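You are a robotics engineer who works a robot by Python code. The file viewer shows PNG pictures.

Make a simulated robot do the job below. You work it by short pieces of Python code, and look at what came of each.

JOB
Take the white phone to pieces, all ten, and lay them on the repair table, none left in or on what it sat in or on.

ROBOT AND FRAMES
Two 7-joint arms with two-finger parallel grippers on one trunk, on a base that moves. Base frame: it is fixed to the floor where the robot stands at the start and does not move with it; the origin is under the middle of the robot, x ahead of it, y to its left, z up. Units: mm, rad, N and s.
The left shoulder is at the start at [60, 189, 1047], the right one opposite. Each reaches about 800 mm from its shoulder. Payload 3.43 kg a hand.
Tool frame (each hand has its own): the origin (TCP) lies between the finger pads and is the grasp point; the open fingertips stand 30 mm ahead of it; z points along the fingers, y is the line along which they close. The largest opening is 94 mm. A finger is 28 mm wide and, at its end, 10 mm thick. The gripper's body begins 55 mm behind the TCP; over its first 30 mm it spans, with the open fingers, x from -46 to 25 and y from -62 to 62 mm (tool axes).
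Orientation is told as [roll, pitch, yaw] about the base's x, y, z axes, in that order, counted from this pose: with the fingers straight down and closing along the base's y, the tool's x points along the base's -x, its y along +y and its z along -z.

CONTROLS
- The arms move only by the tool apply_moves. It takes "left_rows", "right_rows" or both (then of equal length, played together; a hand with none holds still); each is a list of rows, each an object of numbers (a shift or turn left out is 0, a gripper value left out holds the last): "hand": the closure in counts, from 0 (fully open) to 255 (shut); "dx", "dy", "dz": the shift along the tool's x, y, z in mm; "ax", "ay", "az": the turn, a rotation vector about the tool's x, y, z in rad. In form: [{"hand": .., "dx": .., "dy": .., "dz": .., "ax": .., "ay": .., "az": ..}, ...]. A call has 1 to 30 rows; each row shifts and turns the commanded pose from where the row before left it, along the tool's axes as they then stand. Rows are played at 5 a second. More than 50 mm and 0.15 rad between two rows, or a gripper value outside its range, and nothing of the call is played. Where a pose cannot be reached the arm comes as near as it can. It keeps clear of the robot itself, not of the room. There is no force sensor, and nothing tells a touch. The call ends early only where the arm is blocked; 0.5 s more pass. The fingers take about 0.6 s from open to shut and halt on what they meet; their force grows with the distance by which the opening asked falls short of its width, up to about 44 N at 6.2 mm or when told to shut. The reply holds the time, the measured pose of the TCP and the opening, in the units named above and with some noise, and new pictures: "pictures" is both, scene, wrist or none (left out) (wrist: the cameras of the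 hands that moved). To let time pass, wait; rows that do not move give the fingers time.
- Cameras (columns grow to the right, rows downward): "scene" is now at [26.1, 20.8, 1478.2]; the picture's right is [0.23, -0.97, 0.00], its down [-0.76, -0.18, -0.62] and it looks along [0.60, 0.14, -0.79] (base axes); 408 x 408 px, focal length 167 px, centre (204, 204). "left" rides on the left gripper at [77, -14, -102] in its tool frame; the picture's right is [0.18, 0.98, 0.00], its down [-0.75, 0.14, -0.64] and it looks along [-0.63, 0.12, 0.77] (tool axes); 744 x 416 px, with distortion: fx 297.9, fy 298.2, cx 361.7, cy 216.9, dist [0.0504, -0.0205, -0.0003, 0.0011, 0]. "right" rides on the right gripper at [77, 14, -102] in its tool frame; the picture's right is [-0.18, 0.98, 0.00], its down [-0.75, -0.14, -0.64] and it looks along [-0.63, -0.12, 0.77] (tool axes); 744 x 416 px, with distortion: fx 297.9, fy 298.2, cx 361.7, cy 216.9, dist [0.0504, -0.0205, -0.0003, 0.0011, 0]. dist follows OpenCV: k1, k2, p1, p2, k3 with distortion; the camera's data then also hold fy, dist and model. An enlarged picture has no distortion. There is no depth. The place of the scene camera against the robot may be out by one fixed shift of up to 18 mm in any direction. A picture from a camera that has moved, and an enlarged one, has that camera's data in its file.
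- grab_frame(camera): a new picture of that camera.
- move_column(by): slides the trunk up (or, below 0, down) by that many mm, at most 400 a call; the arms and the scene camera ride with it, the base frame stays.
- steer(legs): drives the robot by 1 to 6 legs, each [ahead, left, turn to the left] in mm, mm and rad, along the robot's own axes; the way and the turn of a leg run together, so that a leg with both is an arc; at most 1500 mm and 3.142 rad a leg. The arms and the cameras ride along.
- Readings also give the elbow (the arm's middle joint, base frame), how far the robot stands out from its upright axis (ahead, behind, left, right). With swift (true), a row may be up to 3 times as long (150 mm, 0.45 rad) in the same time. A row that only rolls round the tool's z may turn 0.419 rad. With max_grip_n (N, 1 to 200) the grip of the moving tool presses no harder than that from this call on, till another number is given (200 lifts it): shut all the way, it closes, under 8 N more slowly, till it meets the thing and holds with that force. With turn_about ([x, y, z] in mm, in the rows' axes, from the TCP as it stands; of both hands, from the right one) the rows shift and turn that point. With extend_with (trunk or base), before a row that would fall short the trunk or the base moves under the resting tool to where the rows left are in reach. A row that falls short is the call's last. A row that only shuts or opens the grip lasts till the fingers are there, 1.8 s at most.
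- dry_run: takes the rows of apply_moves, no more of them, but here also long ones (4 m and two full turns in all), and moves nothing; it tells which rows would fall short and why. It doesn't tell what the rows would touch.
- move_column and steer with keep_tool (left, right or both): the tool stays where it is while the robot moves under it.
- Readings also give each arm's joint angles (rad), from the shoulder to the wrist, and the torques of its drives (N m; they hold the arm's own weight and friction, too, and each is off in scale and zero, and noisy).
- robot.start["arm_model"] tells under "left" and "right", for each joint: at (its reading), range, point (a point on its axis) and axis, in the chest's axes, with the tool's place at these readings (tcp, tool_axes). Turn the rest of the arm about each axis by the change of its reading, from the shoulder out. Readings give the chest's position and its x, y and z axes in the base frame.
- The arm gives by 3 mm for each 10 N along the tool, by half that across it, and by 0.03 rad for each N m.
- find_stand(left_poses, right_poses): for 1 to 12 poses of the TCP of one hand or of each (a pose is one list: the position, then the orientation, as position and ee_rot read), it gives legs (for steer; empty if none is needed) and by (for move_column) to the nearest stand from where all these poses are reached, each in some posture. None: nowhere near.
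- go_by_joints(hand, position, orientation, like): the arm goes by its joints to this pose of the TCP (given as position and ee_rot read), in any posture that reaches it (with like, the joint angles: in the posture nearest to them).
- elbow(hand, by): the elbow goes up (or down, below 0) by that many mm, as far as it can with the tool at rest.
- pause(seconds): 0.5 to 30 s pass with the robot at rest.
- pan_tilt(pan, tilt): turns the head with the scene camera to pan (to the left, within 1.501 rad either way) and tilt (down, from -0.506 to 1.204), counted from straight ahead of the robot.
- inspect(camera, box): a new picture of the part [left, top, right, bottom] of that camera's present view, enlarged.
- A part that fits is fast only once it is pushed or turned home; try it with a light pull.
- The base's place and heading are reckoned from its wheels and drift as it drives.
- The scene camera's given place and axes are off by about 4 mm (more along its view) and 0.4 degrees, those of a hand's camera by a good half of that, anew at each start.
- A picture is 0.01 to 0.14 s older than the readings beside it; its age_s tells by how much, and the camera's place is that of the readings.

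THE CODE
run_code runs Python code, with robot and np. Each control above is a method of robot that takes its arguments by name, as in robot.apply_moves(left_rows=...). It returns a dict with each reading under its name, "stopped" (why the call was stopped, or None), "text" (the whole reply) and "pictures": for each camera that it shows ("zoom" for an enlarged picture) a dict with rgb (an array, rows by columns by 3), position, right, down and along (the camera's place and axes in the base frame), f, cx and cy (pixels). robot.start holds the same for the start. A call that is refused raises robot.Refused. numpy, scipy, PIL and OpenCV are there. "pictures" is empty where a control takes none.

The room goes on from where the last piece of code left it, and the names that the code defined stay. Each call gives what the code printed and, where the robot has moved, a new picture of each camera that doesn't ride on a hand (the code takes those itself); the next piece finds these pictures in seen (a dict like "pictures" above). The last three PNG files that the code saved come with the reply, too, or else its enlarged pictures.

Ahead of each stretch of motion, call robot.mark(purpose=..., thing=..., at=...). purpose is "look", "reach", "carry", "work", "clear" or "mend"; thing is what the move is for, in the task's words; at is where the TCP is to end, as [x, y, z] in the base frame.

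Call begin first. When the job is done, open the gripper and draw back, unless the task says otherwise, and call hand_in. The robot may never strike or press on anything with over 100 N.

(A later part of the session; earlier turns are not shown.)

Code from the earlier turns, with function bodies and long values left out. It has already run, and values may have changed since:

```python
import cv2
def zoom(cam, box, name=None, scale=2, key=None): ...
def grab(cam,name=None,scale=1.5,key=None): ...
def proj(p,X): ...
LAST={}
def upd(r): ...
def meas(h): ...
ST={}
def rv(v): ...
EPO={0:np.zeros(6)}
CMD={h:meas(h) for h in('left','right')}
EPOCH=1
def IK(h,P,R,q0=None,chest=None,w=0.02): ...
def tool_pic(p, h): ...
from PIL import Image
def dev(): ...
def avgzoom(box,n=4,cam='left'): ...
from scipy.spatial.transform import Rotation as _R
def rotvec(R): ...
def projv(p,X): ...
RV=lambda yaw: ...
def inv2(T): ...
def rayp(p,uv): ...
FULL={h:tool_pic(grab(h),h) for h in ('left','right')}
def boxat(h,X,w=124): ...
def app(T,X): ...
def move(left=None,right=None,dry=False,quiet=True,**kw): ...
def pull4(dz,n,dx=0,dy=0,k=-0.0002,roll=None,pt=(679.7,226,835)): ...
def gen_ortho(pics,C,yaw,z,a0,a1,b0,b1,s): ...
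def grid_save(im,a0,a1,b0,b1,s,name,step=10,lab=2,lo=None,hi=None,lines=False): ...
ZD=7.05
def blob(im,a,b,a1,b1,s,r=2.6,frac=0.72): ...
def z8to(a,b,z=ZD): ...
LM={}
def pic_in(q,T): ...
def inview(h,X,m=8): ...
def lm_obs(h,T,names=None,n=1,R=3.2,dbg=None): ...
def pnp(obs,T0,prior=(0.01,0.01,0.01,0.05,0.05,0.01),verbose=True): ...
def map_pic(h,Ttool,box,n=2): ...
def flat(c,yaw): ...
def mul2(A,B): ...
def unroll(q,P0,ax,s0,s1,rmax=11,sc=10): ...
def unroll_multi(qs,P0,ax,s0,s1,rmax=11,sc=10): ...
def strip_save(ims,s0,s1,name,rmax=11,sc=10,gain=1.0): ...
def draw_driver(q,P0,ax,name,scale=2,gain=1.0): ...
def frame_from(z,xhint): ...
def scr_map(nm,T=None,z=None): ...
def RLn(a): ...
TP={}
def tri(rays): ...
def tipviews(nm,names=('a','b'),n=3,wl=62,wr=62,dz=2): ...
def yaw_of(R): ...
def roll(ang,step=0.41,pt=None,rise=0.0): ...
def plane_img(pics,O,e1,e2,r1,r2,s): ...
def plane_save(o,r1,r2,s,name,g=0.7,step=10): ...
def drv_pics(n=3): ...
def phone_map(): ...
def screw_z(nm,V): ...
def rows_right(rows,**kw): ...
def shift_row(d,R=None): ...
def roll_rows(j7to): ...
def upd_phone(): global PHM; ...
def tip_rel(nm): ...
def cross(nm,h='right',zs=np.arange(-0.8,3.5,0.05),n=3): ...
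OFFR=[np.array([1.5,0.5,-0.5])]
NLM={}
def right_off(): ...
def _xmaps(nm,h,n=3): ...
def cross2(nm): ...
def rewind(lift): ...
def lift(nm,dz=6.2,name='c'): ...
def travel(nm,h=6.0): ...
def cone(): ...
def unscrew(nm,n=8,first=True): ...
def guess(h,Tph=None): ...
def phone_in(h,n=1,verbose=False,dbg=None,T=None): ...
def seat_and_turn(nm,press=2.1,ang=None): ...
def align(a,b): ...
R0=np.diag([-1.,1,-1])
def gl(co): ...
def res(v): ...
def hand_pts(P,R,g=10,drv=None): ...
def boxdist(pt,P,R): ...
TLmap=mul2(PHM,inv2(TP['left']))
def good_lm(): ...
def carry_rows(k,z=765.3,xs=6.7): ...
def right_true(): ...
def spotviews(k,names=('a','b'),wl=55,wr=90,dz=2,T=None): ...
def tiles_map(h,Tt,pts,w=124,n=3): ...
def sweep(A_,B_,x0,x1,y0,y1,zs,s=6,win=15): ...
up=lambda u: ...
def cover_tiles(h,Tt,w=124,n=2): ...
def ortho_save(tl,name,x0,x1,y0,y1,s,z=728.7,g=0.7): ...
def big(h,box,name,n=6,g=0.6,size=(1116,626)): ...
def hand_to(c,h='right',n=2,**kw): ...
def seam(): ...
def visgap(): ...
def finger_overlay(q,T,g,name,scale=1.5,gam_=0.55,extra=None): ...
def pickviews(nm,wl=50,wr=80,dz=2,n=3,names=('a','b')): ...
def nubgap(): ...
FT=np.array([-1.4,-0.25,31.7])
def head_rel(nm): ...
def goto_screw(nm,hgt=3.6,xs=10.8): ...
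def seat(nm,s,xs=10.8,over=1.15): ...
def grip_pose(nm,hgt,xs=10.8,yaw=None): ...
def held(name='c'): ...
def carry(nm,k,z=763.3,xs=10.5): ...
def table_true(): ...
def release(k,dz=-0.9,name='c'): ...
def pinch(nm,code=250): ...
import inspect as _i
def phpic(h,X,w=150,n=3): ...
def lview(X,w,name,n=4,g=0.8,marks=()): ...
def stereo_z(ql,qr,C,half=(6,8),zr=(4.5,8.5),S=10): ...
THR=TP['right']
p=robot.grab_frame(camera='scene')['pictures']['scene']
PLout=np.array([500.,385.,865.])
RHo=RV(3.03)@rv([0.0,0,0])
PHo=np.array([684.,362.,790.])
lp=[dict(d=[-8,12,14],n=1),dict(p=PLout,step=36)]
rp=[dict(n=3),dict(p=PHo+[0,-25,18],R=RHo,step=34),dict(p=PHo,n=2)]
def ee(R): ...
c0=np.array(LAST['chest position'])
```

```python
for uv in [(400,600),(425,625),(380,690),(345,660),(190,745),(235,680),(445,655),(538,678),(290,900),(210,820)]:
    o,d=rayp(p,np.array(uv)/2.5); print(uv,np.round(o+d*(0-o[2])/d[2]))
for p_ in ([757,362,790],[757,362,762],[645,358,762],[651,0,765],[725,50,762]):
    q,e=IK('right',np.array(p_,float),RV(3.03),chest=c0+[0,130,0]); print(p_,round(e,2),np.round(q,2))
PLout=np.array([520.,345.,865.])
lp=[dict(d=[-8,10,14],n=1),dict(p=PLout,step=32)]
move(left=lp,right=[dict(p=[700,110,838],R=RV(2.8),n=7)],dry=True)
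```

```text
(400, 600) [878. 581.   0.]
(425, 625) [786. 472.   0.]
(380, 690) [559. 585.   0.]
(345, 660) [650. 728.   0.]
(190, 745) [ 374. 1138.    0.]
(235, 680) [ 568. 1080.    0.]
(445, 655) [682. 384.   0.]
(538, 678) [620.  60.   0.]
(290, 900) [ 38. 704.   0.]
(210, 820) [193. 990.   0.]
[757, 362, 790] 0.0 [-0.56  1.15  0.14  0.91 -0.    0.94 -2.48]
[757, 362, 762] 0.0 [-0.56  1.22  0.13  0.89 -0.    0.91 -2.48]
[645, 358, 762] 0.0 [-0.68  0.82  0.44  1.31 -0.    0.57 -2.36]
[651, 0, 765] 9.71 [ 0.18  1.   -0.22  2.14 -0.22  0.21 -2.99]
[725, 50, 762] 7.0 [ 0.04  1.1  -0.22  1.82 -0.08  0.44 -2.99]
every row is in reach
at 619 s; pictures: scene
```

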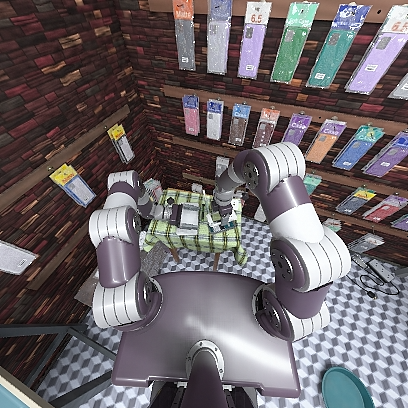

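```python
robot.mark(purpose='carry',thing='rear housing',at=[752.,362.,762.])
PLout=np.array([520.,330.,865.])
move(left=[dict(d=[-8,10,14],n=1),dict(p=PLout,step=32)],right=[dict(p=[715,100,832],R=RV(2.85),n=7)])
b0=np.array(LAST['robot x, y, heading']); c0=np.array(LAST['chest position']); m0={h:meas(h) for h in ('left','right')}
r=robot.steer(legs=[[0,160,0]]); upd(r); print(r['stopped'],LAST['robot x, y, heading'],b0,LAST['chest position'],LAST['right_finger_gap'])
b1=np.array(LAST['robot x, y, heading']); Rz=rv([0,0,b1[2]-b0[2]])
for h in ('left','right'):
    P,R=CMD[h]; CMD[h]=(np.r_[b1[:2],0]+Rz@(P-np.r_[b0[:2],0]),Rz@R)
print(CMD,dev())
zoom('scene',[150,165,290,265],'a',2); grab('left','b',1.5); grab('right','c',1.5)
```

```text
None [236.4, 296.4, -0.006] [234.9   132.6    -0.004] [234.4, 297.7, 1043.9] 68.8
{'left': (array([521.894, 493.229, 865.   ]), array([[-0.   , -1.   , -0.002],
       [-0.218,  0.002, -0.976],
       [ 0.976,  0.   , -0.218]])), 'right': (array([716.434, 262.84 , 832.   ]), array([[ 0.957, -0.289,  0.   ],
       [-0.289, -0.957,  0.   ],
       [ 0.   ,  0.   , -1.   ]]))} {'left': array([-1.39, -2.13, -1.7 ]), 'right': array([-1.13, -3.04,  0.5 ])}
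at 623 s; pictures: scene, a.png, b.png, c.png
```

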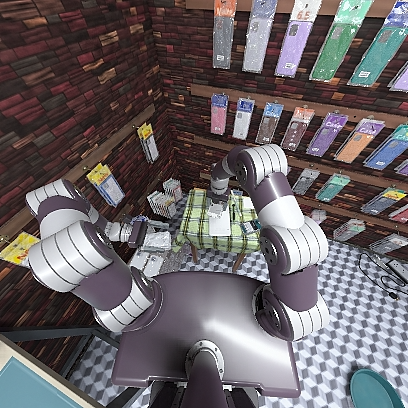

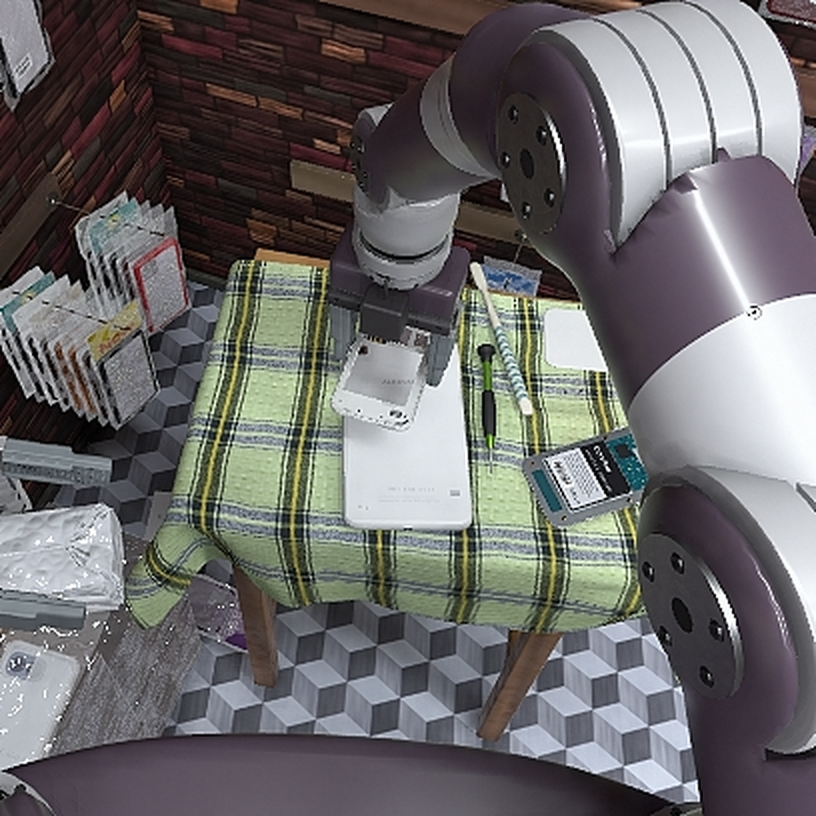

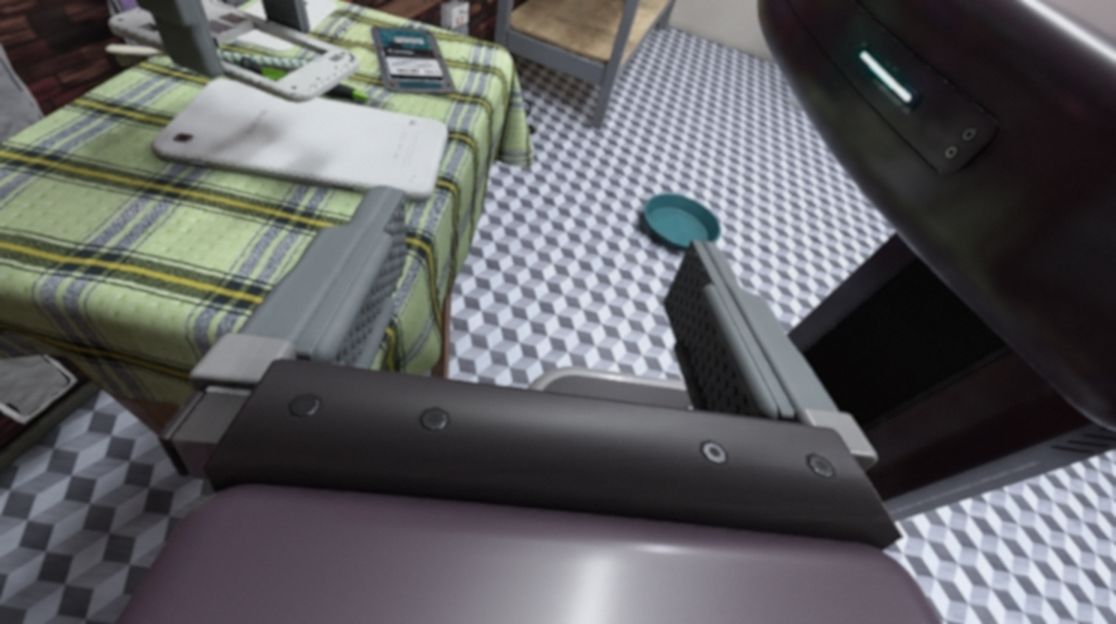

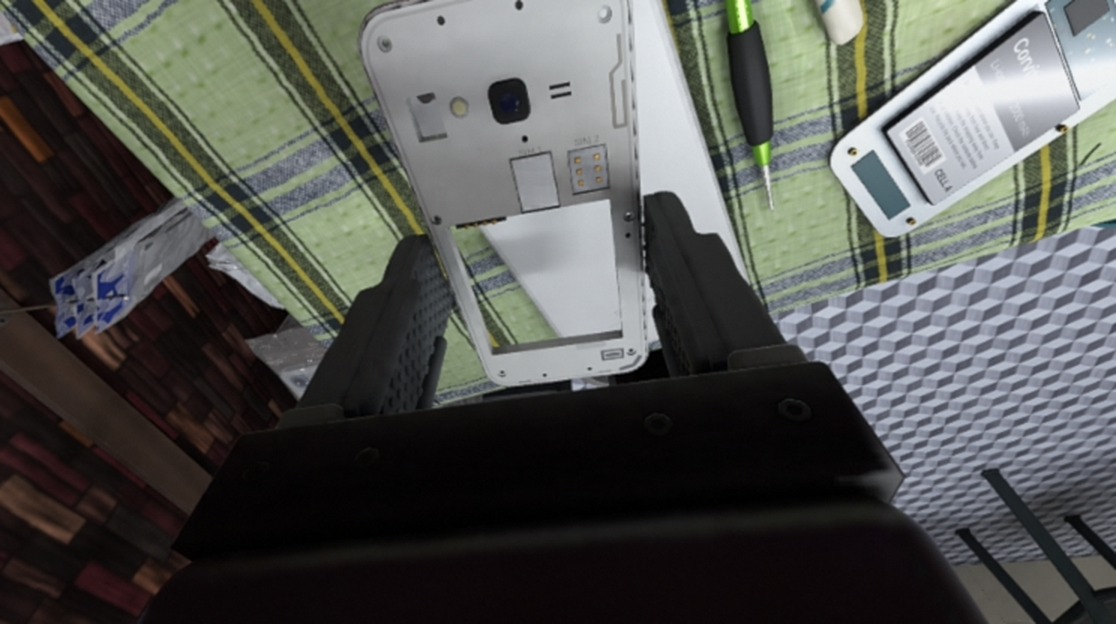

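```python
TL2_=(CMD['left'][0]+[1.1,1.4,-2.1]+np.array([-1.3,-1.4,0]),TLmap[1]@RLn(0.22).T@CMD['left'][1])
def tiles_any(h,Tt,xr,yr,w=124,n=1):
    out=[]; hh=int(w*417/744)
    for y in range(0,300,hh-6):
        for x in list(range(0,744-w+1,w-10))+[744-w]:
            o,d=rayp(pic_in(FULL[h],inv2(Tt)),(x+w/2,y+hh/2))
            if d[2]>=0: continue
            X_=o+d*(729-o[2])/d[2]
            if xr[0]<X_[0]<xr[1] and yr[0]<X_[1]<yr[1]: out.append(map_pic(h,Tt,[x,y,x+w,y+hh],n))
    return out
tl=tiles_any('left',TL2_,(480,1000),(150,560)); ortho_save(tl,'a',560,900,260,460,3)
tr=tiles_any('right',right_true(),(480,1000),(-50,560)); ortho_save(tr,'b',560,900,0,460,2.4)
```

```text
at 623 s; pictures: a.png, b.png
```

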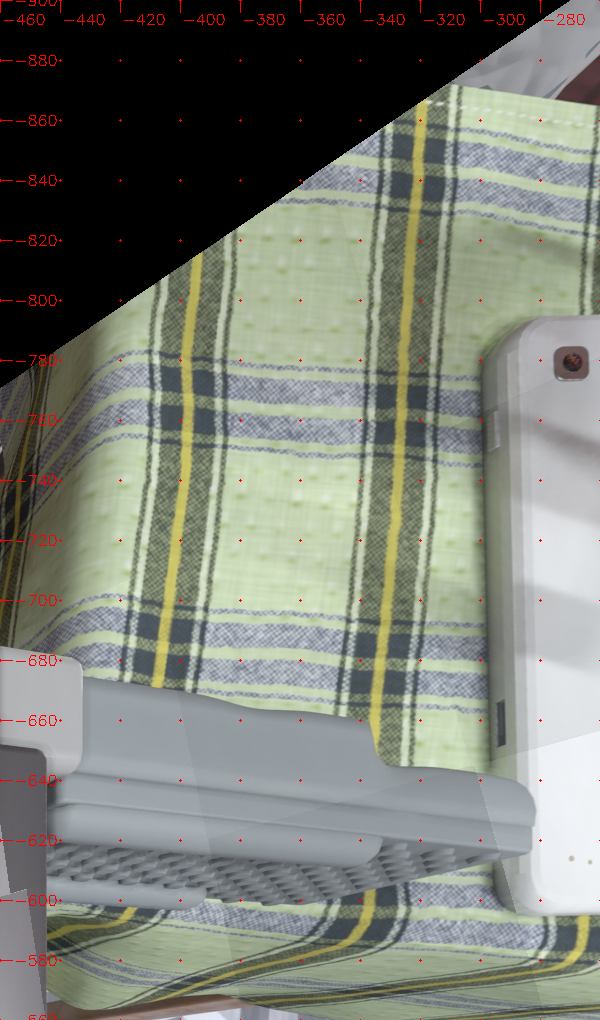

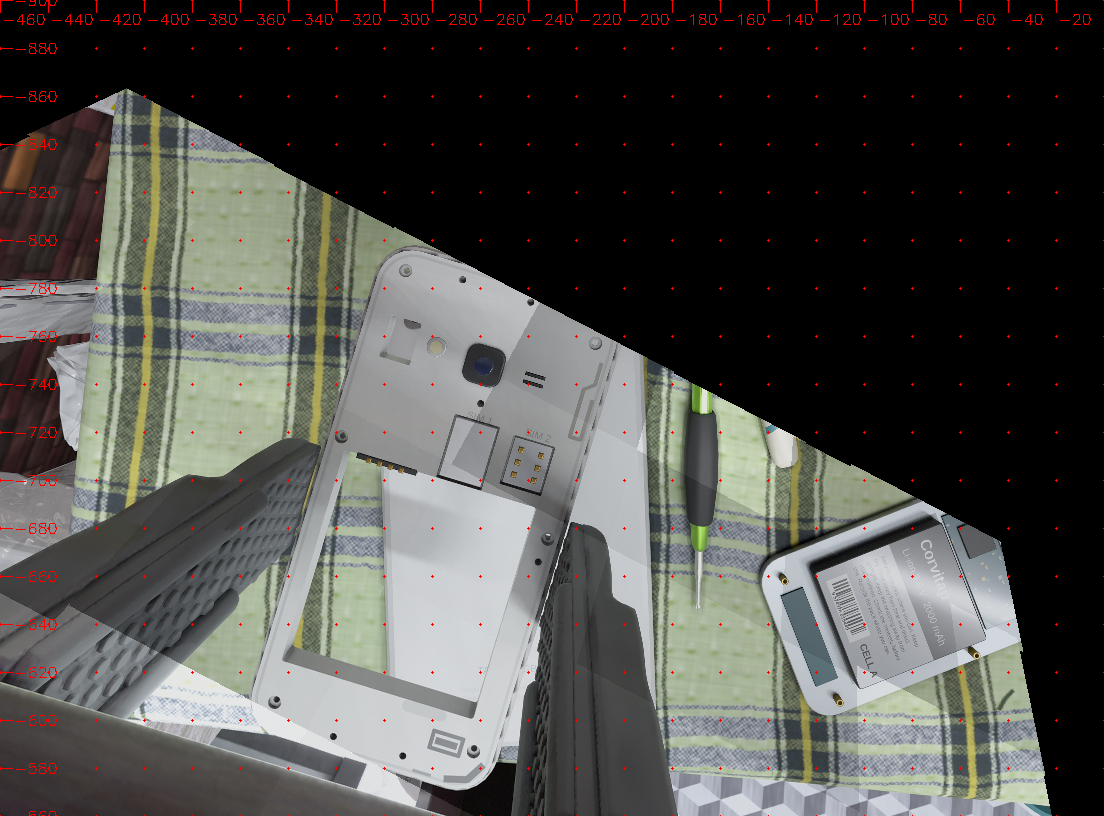

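```python
RHo=RV(np.pi-0.05); PHo=np.array([754.5,360.,770.5])
r=move(right=[dict(p=[738,328,806],R=RV(3.0),step=28),dict(p=PHo+[-3,-4,14],R=RHo,step=24),dict(p=PHo,n=2)])
print(LAST['right_finger_gap'],dev(),LAST['right_joint angles'])
phone_in('right',T=THR); print(NLM,np.round(app(inv2(TP['right']),FT),2))
HM=mul2(right_true(),TP['right']); TP['left']=mul2(inv2(TL2_),HM)
grab('right','a',1.5); q=lview([-10,0,3],200,'b',marks=[np.r_[LM[k],ZD] for k in LM])
```

```text
68.8 {'left': array([-1.79, -3.33, -0.2 ]), 'right': array([-0.2, -3.5,  0.6])} [-0.501, 1.066, 0.208, 1.035, -0.002, 0.834, -2.588]
{'right': 10, 'left': 8} [-5.87  0.32  4.13]
at 625 s; pictures: scene, a.png, b.png
```

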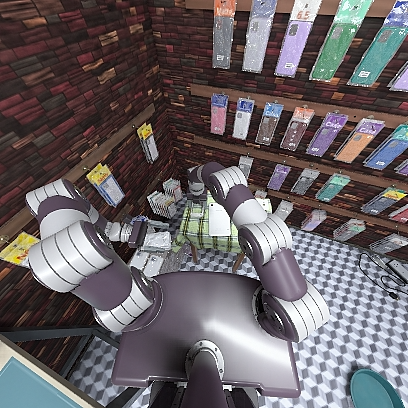

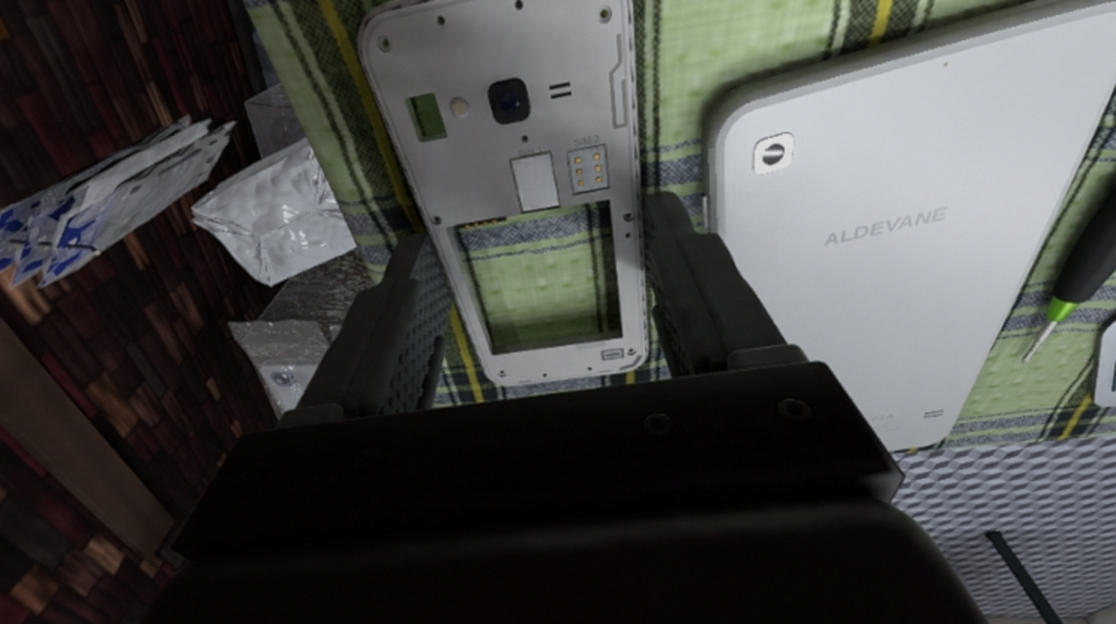

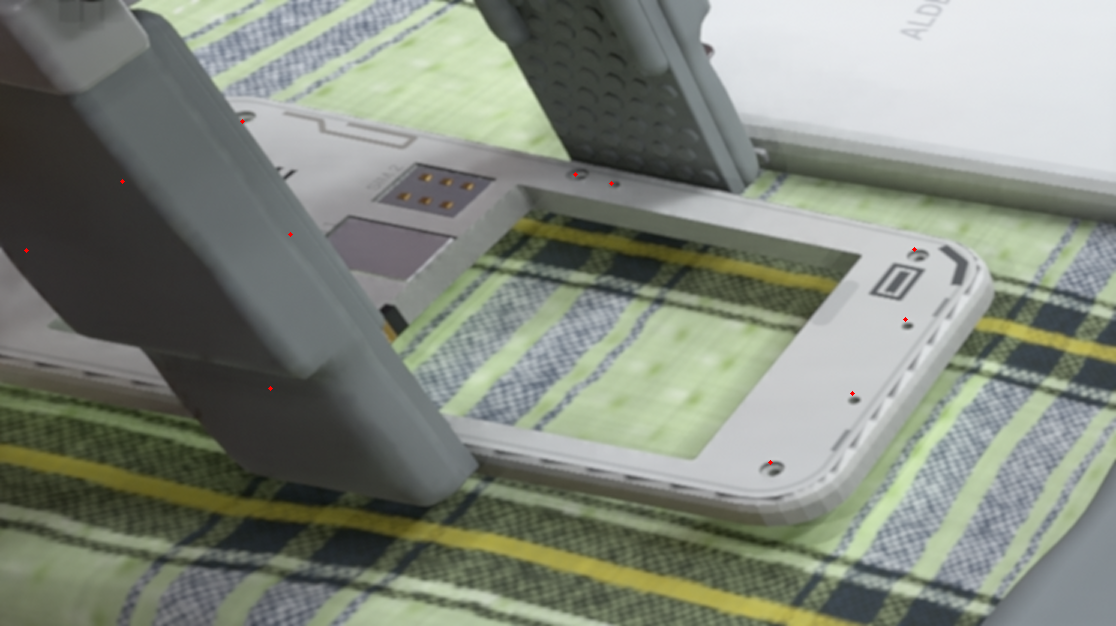

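```python
obs=lm_obs('left',TP['left'],names=list(LM),n=2,R=3.5); print([o[0] for o in obs]); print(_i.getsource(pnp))
TP['left']=pnp(obs,TP['left'],prior=(0.03,0.03,0.03,3,3,3),verbose=True)
for C in [(-4,0),(-10,-12),(-22,-14),(-30,-18),(-10,10)]:
    ql=phpic('left',[C[0],C[1],-6],w=90,n=2); qr=phpic('right',[C[0],C[1],-6],w=120,n=2); print(C,stereo_z(ql,qr,C,half=(7,7),zr=(-11,-3)))
ql=phpic('left',[-20,0,-6],w=170,n=2); qr=phpic('right',[-20,0,-6],w=250,n=2)
Image.fromarray(np.clip(np.hstack([gen_ortho([q],(-20,0),0,-7.2,-70,50,-55,55,5) for q in (ql,qr)]),0,255).astype(np.uint8)).save('a.png')
```

```text
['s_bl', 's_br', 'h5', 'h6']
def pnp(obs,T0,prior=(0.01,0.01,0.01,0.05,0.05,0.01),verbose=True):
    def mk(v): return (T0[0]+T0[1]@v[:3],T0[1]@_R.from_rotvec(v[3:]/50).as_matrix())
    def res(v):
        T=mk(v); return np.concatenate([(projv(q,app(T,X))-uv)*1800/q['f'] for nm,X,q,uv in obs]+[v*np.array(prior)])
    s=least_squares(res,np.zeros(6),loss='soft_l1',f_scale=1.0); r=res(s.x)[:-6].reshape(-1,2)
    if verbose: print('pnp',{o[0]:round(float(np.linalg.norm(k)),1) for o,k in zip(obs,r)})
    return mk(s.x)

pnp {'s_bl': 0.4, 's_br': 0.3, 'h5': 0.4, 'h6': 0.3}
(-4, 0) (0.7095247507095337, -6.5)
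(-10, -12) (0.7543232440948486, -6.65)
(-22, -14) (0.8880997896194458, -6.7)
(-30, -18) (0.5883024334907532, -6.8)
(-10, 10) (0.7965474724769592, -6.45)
at 625 s; pictures: a.png
```

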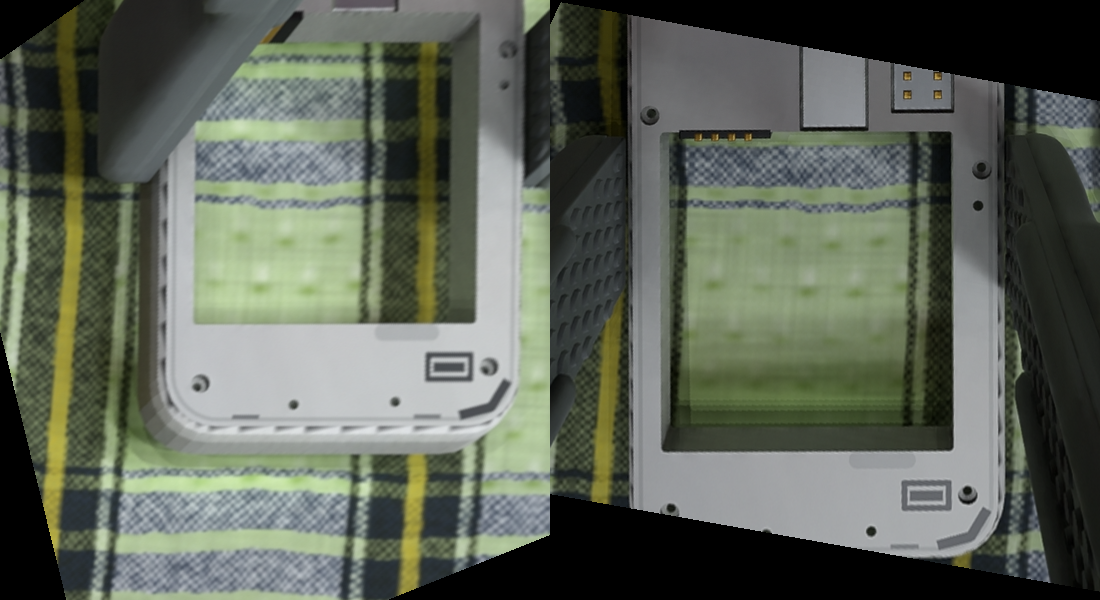

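```python
r=move(right=[dict(d=[0,0.5,-5],n=1),dict(d=[0,0,-3.1],n=2),dict(gap=76,n=2)])
print(LAST['right_finger_gap'],dev())
phone_in('right',T=TP['right']); Th=inv2(TP['right']); print(NLM,np.round(app(Th,FT),2),np.round(rotvec(Th[1]@RV(np.pi).T),4))
lview([-10,0,-4],170,'a'); grab('right','b',1.5)
```

```text
75.6 {'left': array([-1.89, -3.43, -0.1 ]), 'right': array([-0.3, -4.1,  1.6])}
{'right': 10, 'left': 8} [-5.82  0.31  5.22] [-0.003 -0.003  0.001]
at 626 s; pictures: scene, a.png, b.png
```

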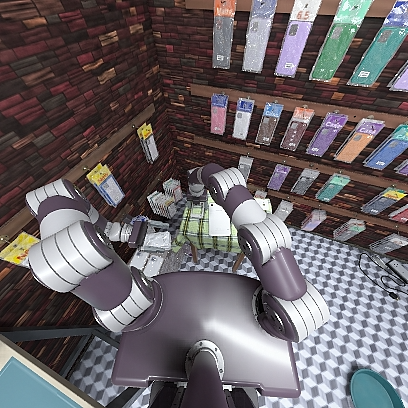

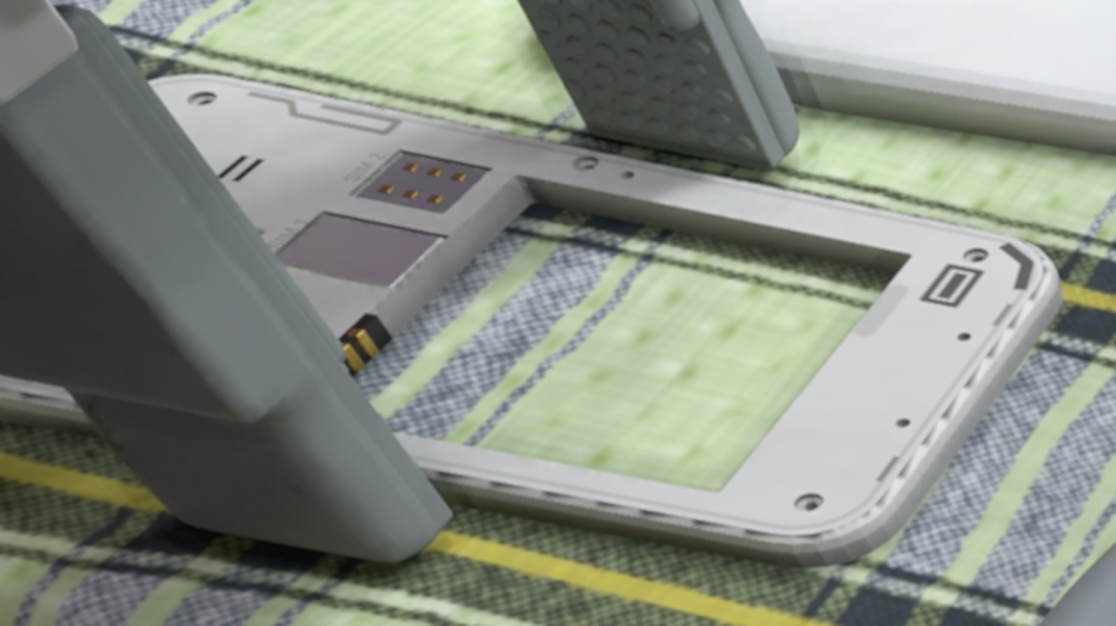

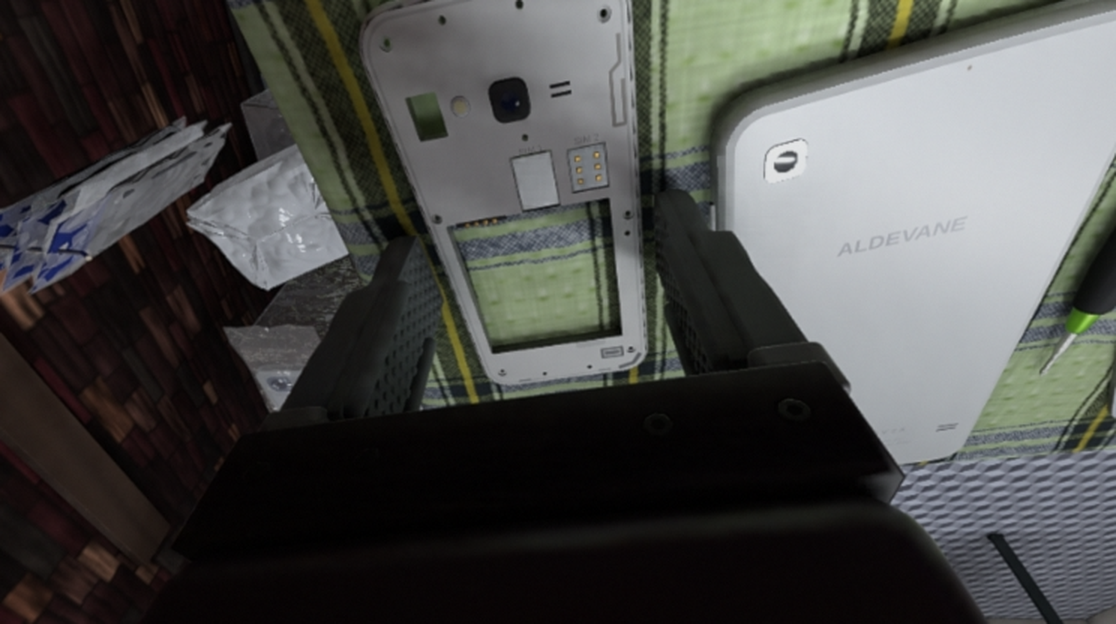

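```python
PHF2=(np.array([656.2+2.1,69.4+3.4,729.3]),rv([0,0,-1.207]))
Rn=RV(-1.207); S_=app(PHF2,np.r_[LM['s_tr'],5.9]); Pn=S_+[0,0,32.5+9]-Rn@np.array([10.4,0.05,0])-OFFR[0]; print(Pn)
robot.mark(purpose='reach',thing='screw tr, standing in its boss on the front',at=[float(v) for v in Pn-[0,0,10.7]])
P,R=CMD['right']; y0=np.pi-0.05
def W_(f,z): p_=P+(Pn-P)*f; p_[2]=z; return p_
path=[dict(d=[0,0,9],n=1),dict(p=W_(0.02,790),n=1),dict(p=W_(0.5,805),R=RV(y0+(-1.207-y0)*0.52),step=26,astep=0.33,gap=7.7),dict(p=W_(0.96,787),R=Rn,step=26,astep=0.33),dict(p=Pn,n=2)]
try: r=move(right=path,max_grip_n=200)
except robot.Refused as e:
    print('refused',e); r=move(right=path,max_grip_n=200,swift=True)
print(LAST['right_finger_gap'],dev(),LAST['right_joint angles'])
TP['right']=mul2(inv2(right_true()),PHF2)
grab('right','a',1.5)
q=phpic('right',[35,0,4],w=300,n=2); im=np.ascontiguousarray(cv2.resize(np.clip(q['rgb'],0,255).astype(np.uint8),None,fx=1.5,fy=1.5))
for nm in ['s_tl','s_tr','s_ml','s_mr']: cv2.circle(im,tuple((projv(q,np.r_[LM[nm],5.2])*1.5).astype(int)),3,(255,0,0),-1)
Image.fromarray(im).save('b.png')
```

```text
[656.572   3.709 775.8  ]
refused row 3 steps farther than a row can; nothing moved
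8.0 {'left': array([-0.89, -4.33, -1.2 ]), 'right': array([-4.67, -4.41,  1.1 ])} [0.284, 0.56, 0.541, 1.655, 0.007, 0.384, 0.918]
at 630 s; pictures: scene, a.png, b.png
```

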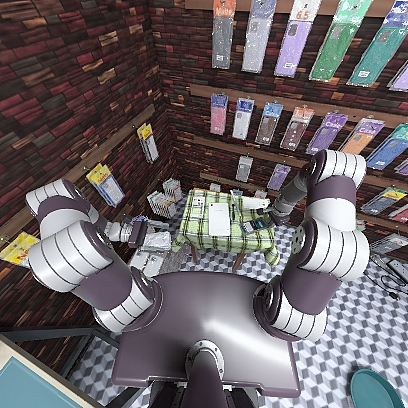

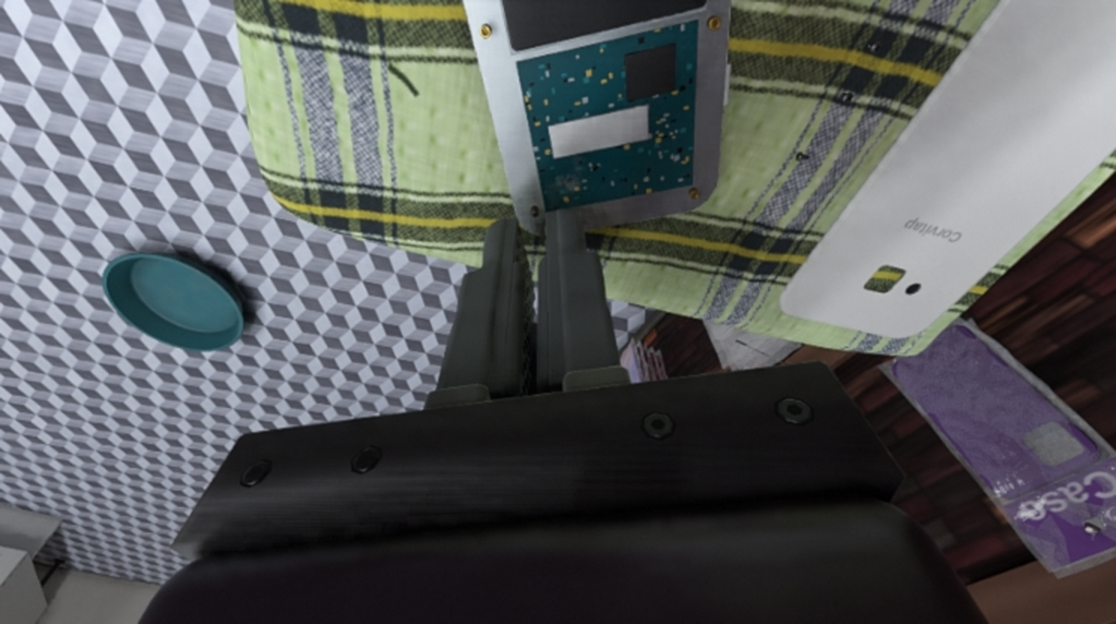

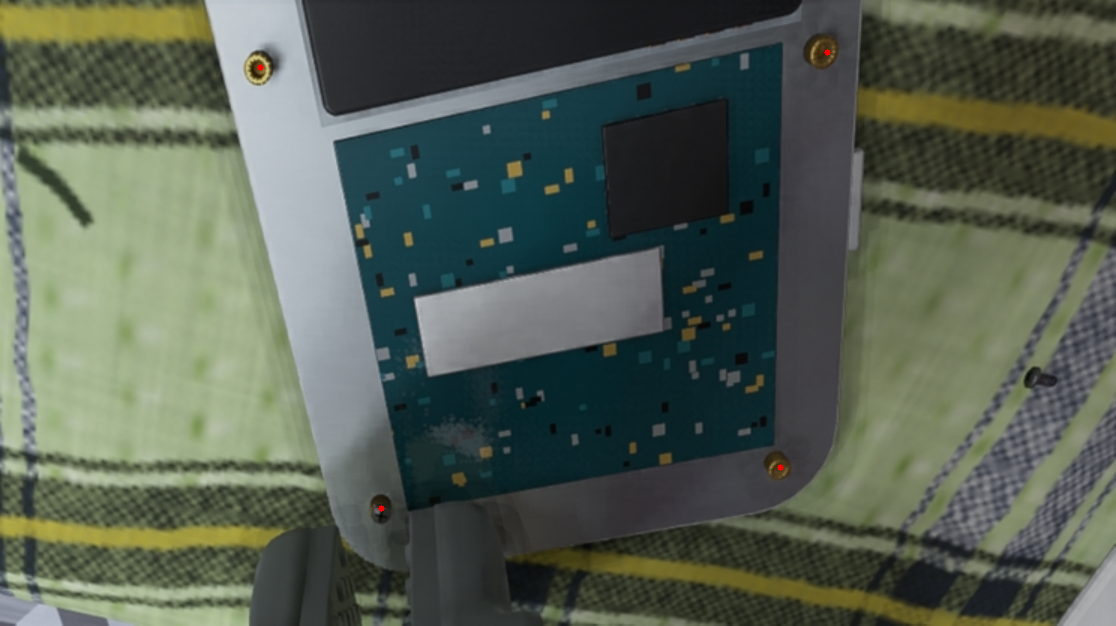

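```python
def boss_obs(T,names=('s_tl','s_ml','s_mr','s_bl','s_br'),n=2,screw=True,dbg='c',Rr=3.5,h='right'):
    obs=[]; vis=[]; S=24
    for nm in list(names)+(['s_tr'] if screw else []):
        z=5.9 if (nm=='s_tr' and screw) else 5.2; X=np.r_[LM[nm],z]
        uvf=proj(FULL[h],app(T,X))
        if not(4<uvf[0]<740 and 4<uvf[1]<300): continue
        im,p_=avgzoom(boxat(h,app(T,X),w=70),n,h); q=tool_pic(p_,h); q['rgb']=im
        o=gen_ortho([pic_in(q,T)],LM[nm],0,z,-Rr,Rr,-Rr,Rr,S); g=np.log(o.mean(2)+6).astype(np.float32)
        gg=(np.arange(73)-36)/S; A,B=np.meshgrid(-gg,-gg,indexing='ij'); rr=np.hypot(A,B)
        if z>5.5:
            best=None
            for th in range(0,90,4):
                c_,s_=np.cos(np.radians(th)),np.sin(np.radians(th)); u=c_*A+s_*B; v=-s_*A+c_*B
                m=(((abs(u)<.8)&(abs(v)<.16))|((abs(v)<.8)&(abs(u)<.16))); disk=rr<1.0
                sc=cv2.filter2D(np.minimum(g,np.log(90)),-1,np.where(m,-1/m.sum(),np.where(disk,1/(disk&~m).sum(),0)).astype(np.float32))
                if best is None or sc.max()>best.max(): best=sc
            sc=best
        else:
            gold=np.clip((o[...,0]-o[...,2])/(o.sum(2)+20),0,0.22).astype(np.float32)
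            inn=(rr>0.45)&(rr<0.66); ring=(rr>0.76)&(rr<1.0); ring2=(rr>1.15)&(rr<1.42)
            sc=cv2.filter2D(g,-1,(ring/ring.sum()-inn/inn.sum()).astype(np.float32))+6*cv2.filter2D(gold,-1,(ring2/ring2.sum()).astype(np.float32))
        sc[:20]=sc[-20:]=-9; sc[:,:20]=sc[:,-20:]=-9
        k=np.unravel_index(np.argmax(sc),sc.shape); off=np.array([Rr-(k[0]+.5)/S,Rr-(k[1]+.5)/S])
        v_=np.ascontiguousarray(np.clip(255*(np.clip(o,0,255)/255)**0.6,0,255).astype(np.uint8)); cv2.circle(v_,(int(k[1]),int(k[0])),int(1.45*S),(255,0,0),1); cv2.circle(v_,(int(k[1]),int(k[0])),1,(255,0,0),-1); vis.append(v_)
        obs.append((nm,X,q,projv(q,app(T,X+np.r_[off,0]))))
    if dbg: Image.fromarray(np.hstack(vis)).resize((int(len(vis)*Rr*2*S*1.5),int(Rr*2*S*1.5)),Image.BICUBIC).save(dbg+'.png')
    return obs
def front_in(T=None,pri=(0.02,0.02,0.2,1,1,0.2),**kw):
    T0=TP['right'] if T is None else T
    T=pnp(boss_obs(T0,**kw),T0,prior=pri,verbose=False); T=pnp(boss_obs(T,**kw),T0,prior=pri,verbose=True); TP['right']=T
    s=app(T,np.r_[LM['s_tr'],5.9])-FT; print('head top from tips',np.round(s,2),'tilt',np.round(rotvec(T[1].T@RV(0).T),4)); return s
s=front_in(names=('s_tl','s_ml','s_mr'))
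print(mul2(right_true(),TP['right'])[0])
s=front_in(names=('s_tl','s_ml','s_mr'),pri=(0.02,0.02,0.02,0.02,0.02,0.02))
```

```text
pnp {'s_tl': 1.7, 's_ml': 0.6, 's_mr': 0.1, 's_tr': 1.5}
head top from tips [10.14  0.02  8.46] tilt [0.025 0.012 0.002]
[657.943  72.667 729.492]
pnp {'s_tl': 1.8, 's_ml': 0.7, 's_mr': 0.1, 's_tr': 1.4}
head top from tips [10.16  0.04  8.32] tilt [0.029 0.013 0.002]
at 630 s; pictures: c.png
```

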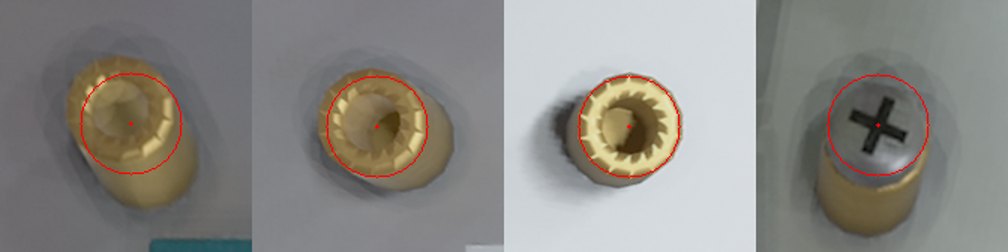

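```python
_old=boss_obs
def boss_obs(T,names=('s_tl','s_ml','s_mr','s_bl','s_br'),n=2,screw=True,dbg='c',Rr=5.5,h='right'):
    obs=[]; vis=[]; S=24
    for nm in names:
        X=np.r_[LM[nm],5.2]; uvf=proj(FULL[h],app(T,X))
        if not(4<uvf[0]<740 and 4<uvf[1]<300): continue
        im,p_=avgzoom(boxat(h,app(T,X),w=70),n,h); q=tool_pic(p_,h); q['rgb']=im; qp=pic_in(q,T)
        o=gen_ortho([qp],LM[nm],0,5.2,-Rr,Rr,-Rr,Rr,S); gold=np.clip(((o[...,0]-o[...,2])/(o.sum(2)+10)-0.02)/0.06,0,1).astype(np.float32)
        v=X-qp['position']; k_=(5.2-qp['position'][2])/(2.3-qp['position'][2]); w=v[:2]*(k_-1)
        gg=(np.arange(217)-108)/S; A,B=np.meshgrid(-gg,-gg,indexing='ij'); t=np.clip((A*w[0]+B*w[1])/(w@w),0,1); rr=np.hypot(A-t*w[0],B-t*w[1])
        inn=(rr>1.15)&(rr<1.43); out=(rr>1.47)&(rr<1.75)
        sc=cv2.filter2D(gold,-1,(inn/inn.sum()-out/out.sum()).astype(np.float32),borderType=cv2.BORDER_CONSTANT)
        k=np.unravel_index(np.argmax(sc),sc.shape); off=np.array([Rr-(k[0]+.5)/S,Rr-(k[1]+.5)/S])
        if sc[k]<0.45: print(nm,'weak',sc[k]); continue
        v_=np.ascontiguousarray(np.clip(255*(np.clip(o,0,255)/255)**0.6,0,255).astype(np.uint8))
        for ww in (0*w,w): cv2.circle(v_,(int(k[1]-ww[1]*S),int(k[0]-ww[0]*S)),int(1.45*S),(255,0,0),1)
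        vis.append(v_); obs.append((nm,X,q,projv(q,app(T,X+np.r_[off,0]))))
    if dbg and vis: Image.fromarray(np.hstack(vis)).save(dbg+'.png')
    if screw: obs+=_old(T,names=(),n=n,screw=True,dbg=None,h=h)
    return obs
TP['right']=mul2(inv2(right_true()),PHF2)
s=front_in(names=('s_tl','s_ml','s_mr'))
print(mul2(right_true(),TP['right'])[0])
s=front_in(names=('s_tl','s_ml','s_mr'),pri=(0.02,0.02,0.02,0.02,0.02,0.02))
```

```text
pnp {'s_tl': 1.1, 's_ml': 0.4, 's_mr': 0.2, 's_tr': 1.4}
head top from tips [10.07  0.02  8.6 ] tilt [ 0.004  0.015 -0.001]
[657.981  72.639 729.736]
pnp {'s_tl': 0.9, 's_ml': 0.3, 's_mr': 0.2, 's_tr': 1.3}
head top from tips [10.1   0.03  8.52] tilt [0.007 0.016 0.   ]
at 630 s; pictures: c.png
```

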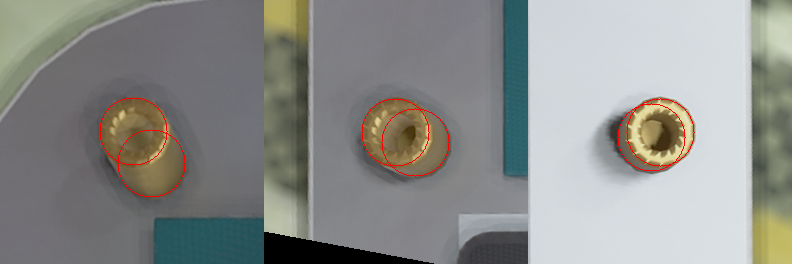

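```python
def step_tool(d,n=1,**kw):
    R=CMD['right'][1]; r=move(right=[dict(d=R@np.array(d,float),n=n)],**kw); T=TP['right']; TP['right']=(T[0]-np.array(d,float),T[1]); return r
step_tool([0,0,6.5],n=2); s=front_in(names=('s_tl','s_ml','s_mr'))
def srtview(name='a',w=60):
    q=phpic('right',np.r_[LM['s_tr'],5.5],w=w,n=3); finger_overlay(q,TP['right'],LAST['right_finger_gap']+1.2,name); return q
srtview()
```

```text
pnp {'s_tl': 1.0, 's_ml': 0.3, 's_mr': 0.2, 's_tr': 1.5}
head top from tips [10.28 -1.27  2.88] tilt [0.005 0.016 0.   ]
at 631 s; pictures: scene, c.png, a.png
```

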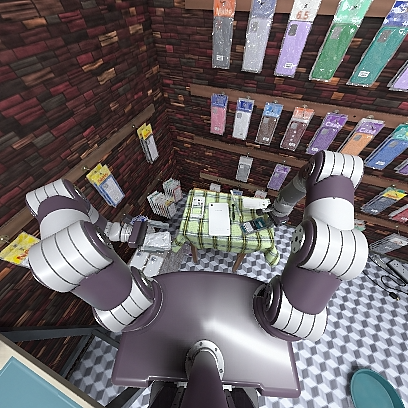

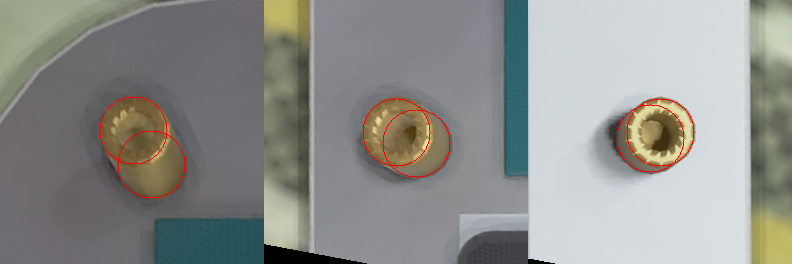

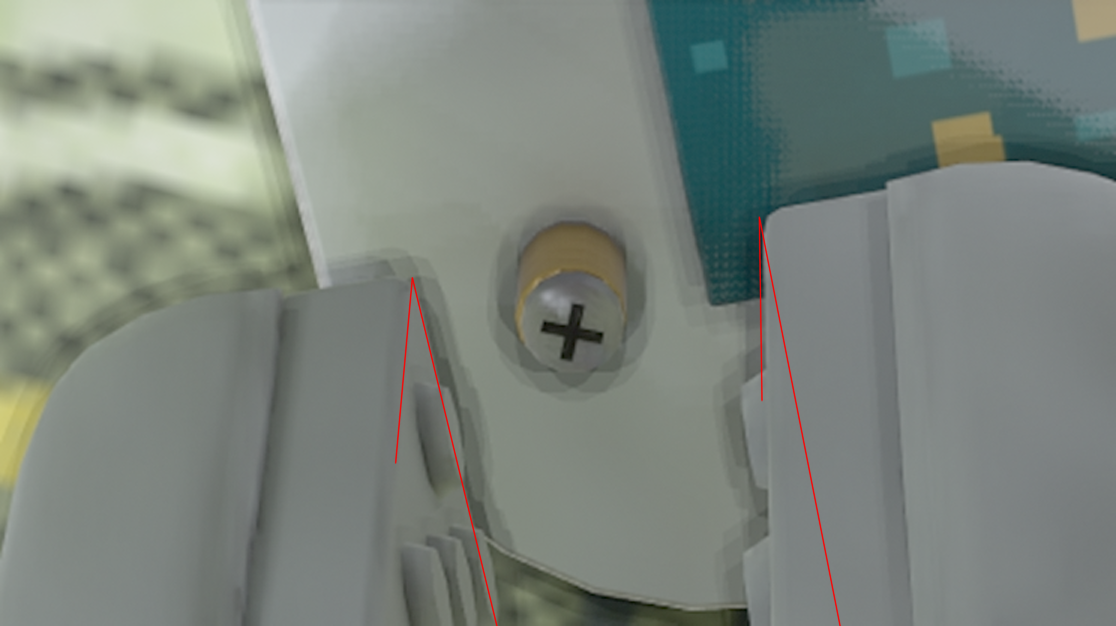

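```python
R=CMD['right'][1]; d1=np.array([s[0]-10.2,s[1],2.0]); d2=np.array([0,0,s[2]+0.8-2.0])
move(right=[dict(d=R@d1,n=1),dict(d=R@d2,n=1)]); T=TP['right']; TP['right']=(T[0]-d1-d2,T[1])
s=front_in(names=('s_tl','s_ml','s_mr'),dbg=None); srtview()
```

```text
pnp {'s_tl': 1.4, 's_ml': 0.5, 's_mr': 0.1, 's_tr': 1.1}
head top from tips [ 9.38  0.52 -0.95] tilt [0.005 0.015 0.   ]
at 632 s; pictures: scene, a.png
```

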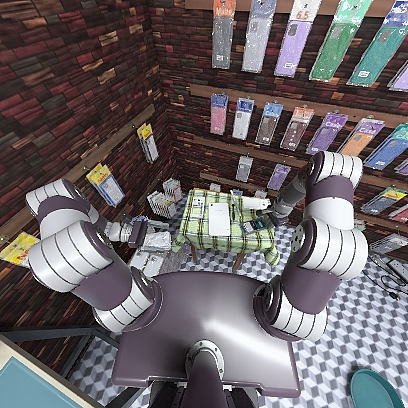

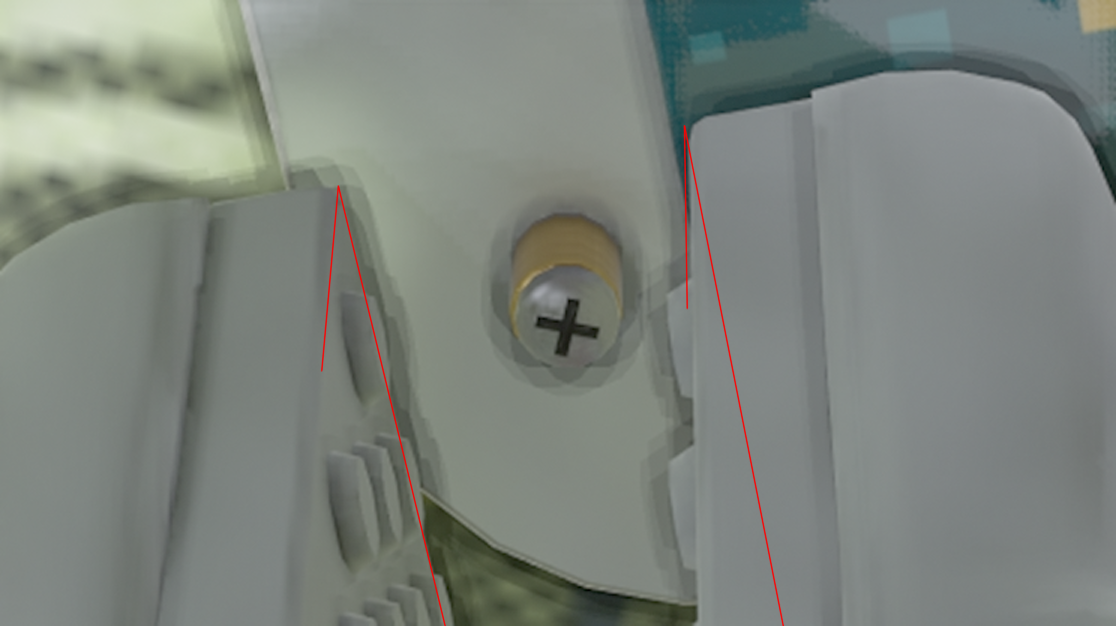

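```python
robot.mark(purpose='work',thing='screw tr: pinch and lift it out of its boss',at=[float(v) for v in CMD['right'][0]+[0,0,7]])
T0=TP['right']; g=hand_to(250,n=2); print(g,nubgap())
obs=boss_obs(T0,names=('s_tl','s_ml','s_mr'),screw=False,dbg=None)
for nm,X,q,uv in obs: print(nm,np.round((uv-projv(q,app(T0,X)))/q['f']*150,2))
srtview()
```

```text
2.8 2.32
s_tl [-0.45 -0.51]
s_ml [-0.48 -0.94]
s_mr [-0.9  -0.89]
at 633 s; pictures: scene, a.png
```

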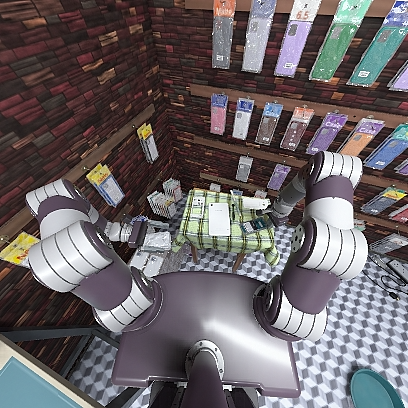

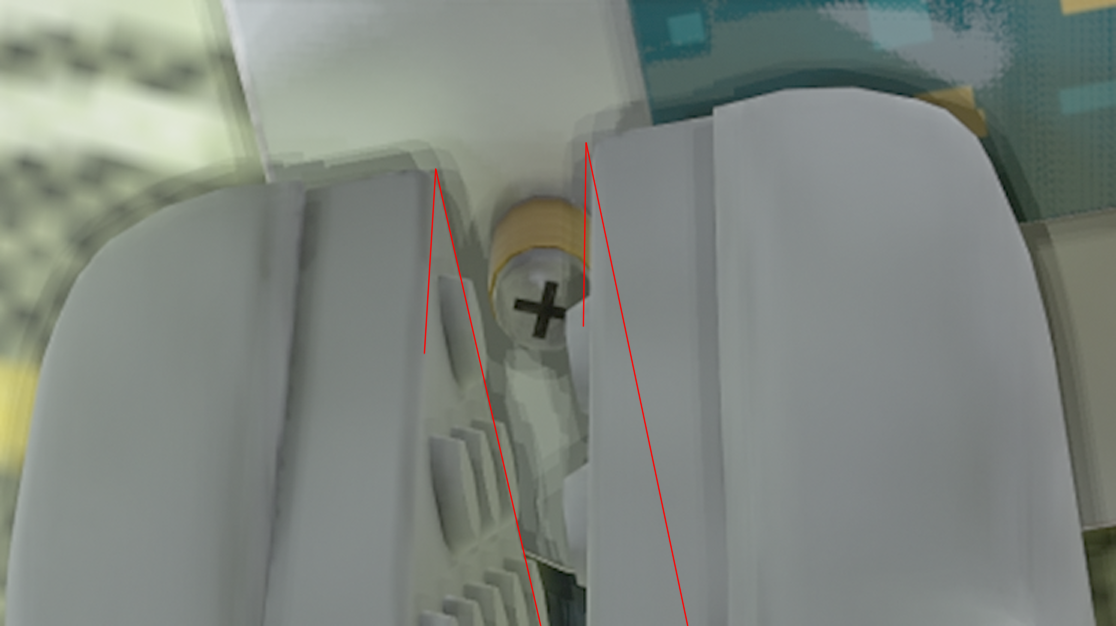

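```python
r=move(right=[dict(gap=6.2,n=2),dict(d=[0,0,1.5],n=1)]); T=TP['right']; TP['right']=(T[0]+[0.6,-0.5,1.0],T[1])
s=front_in(names=('s_tl','s_ml','s_mr'),dbg=None); print(LAST['right_finger_gap']); srtview()
```

```text
pnp {'s_tl': 0.8, 's_ml': 0.2, 's_mr': 0.3, 's_tr': 1.4}
head top from tips [9.66 0.13 0.58] tilt [0.003 0.014 0.002]
5.6
at 634 s; pictures: scene, a.png
```

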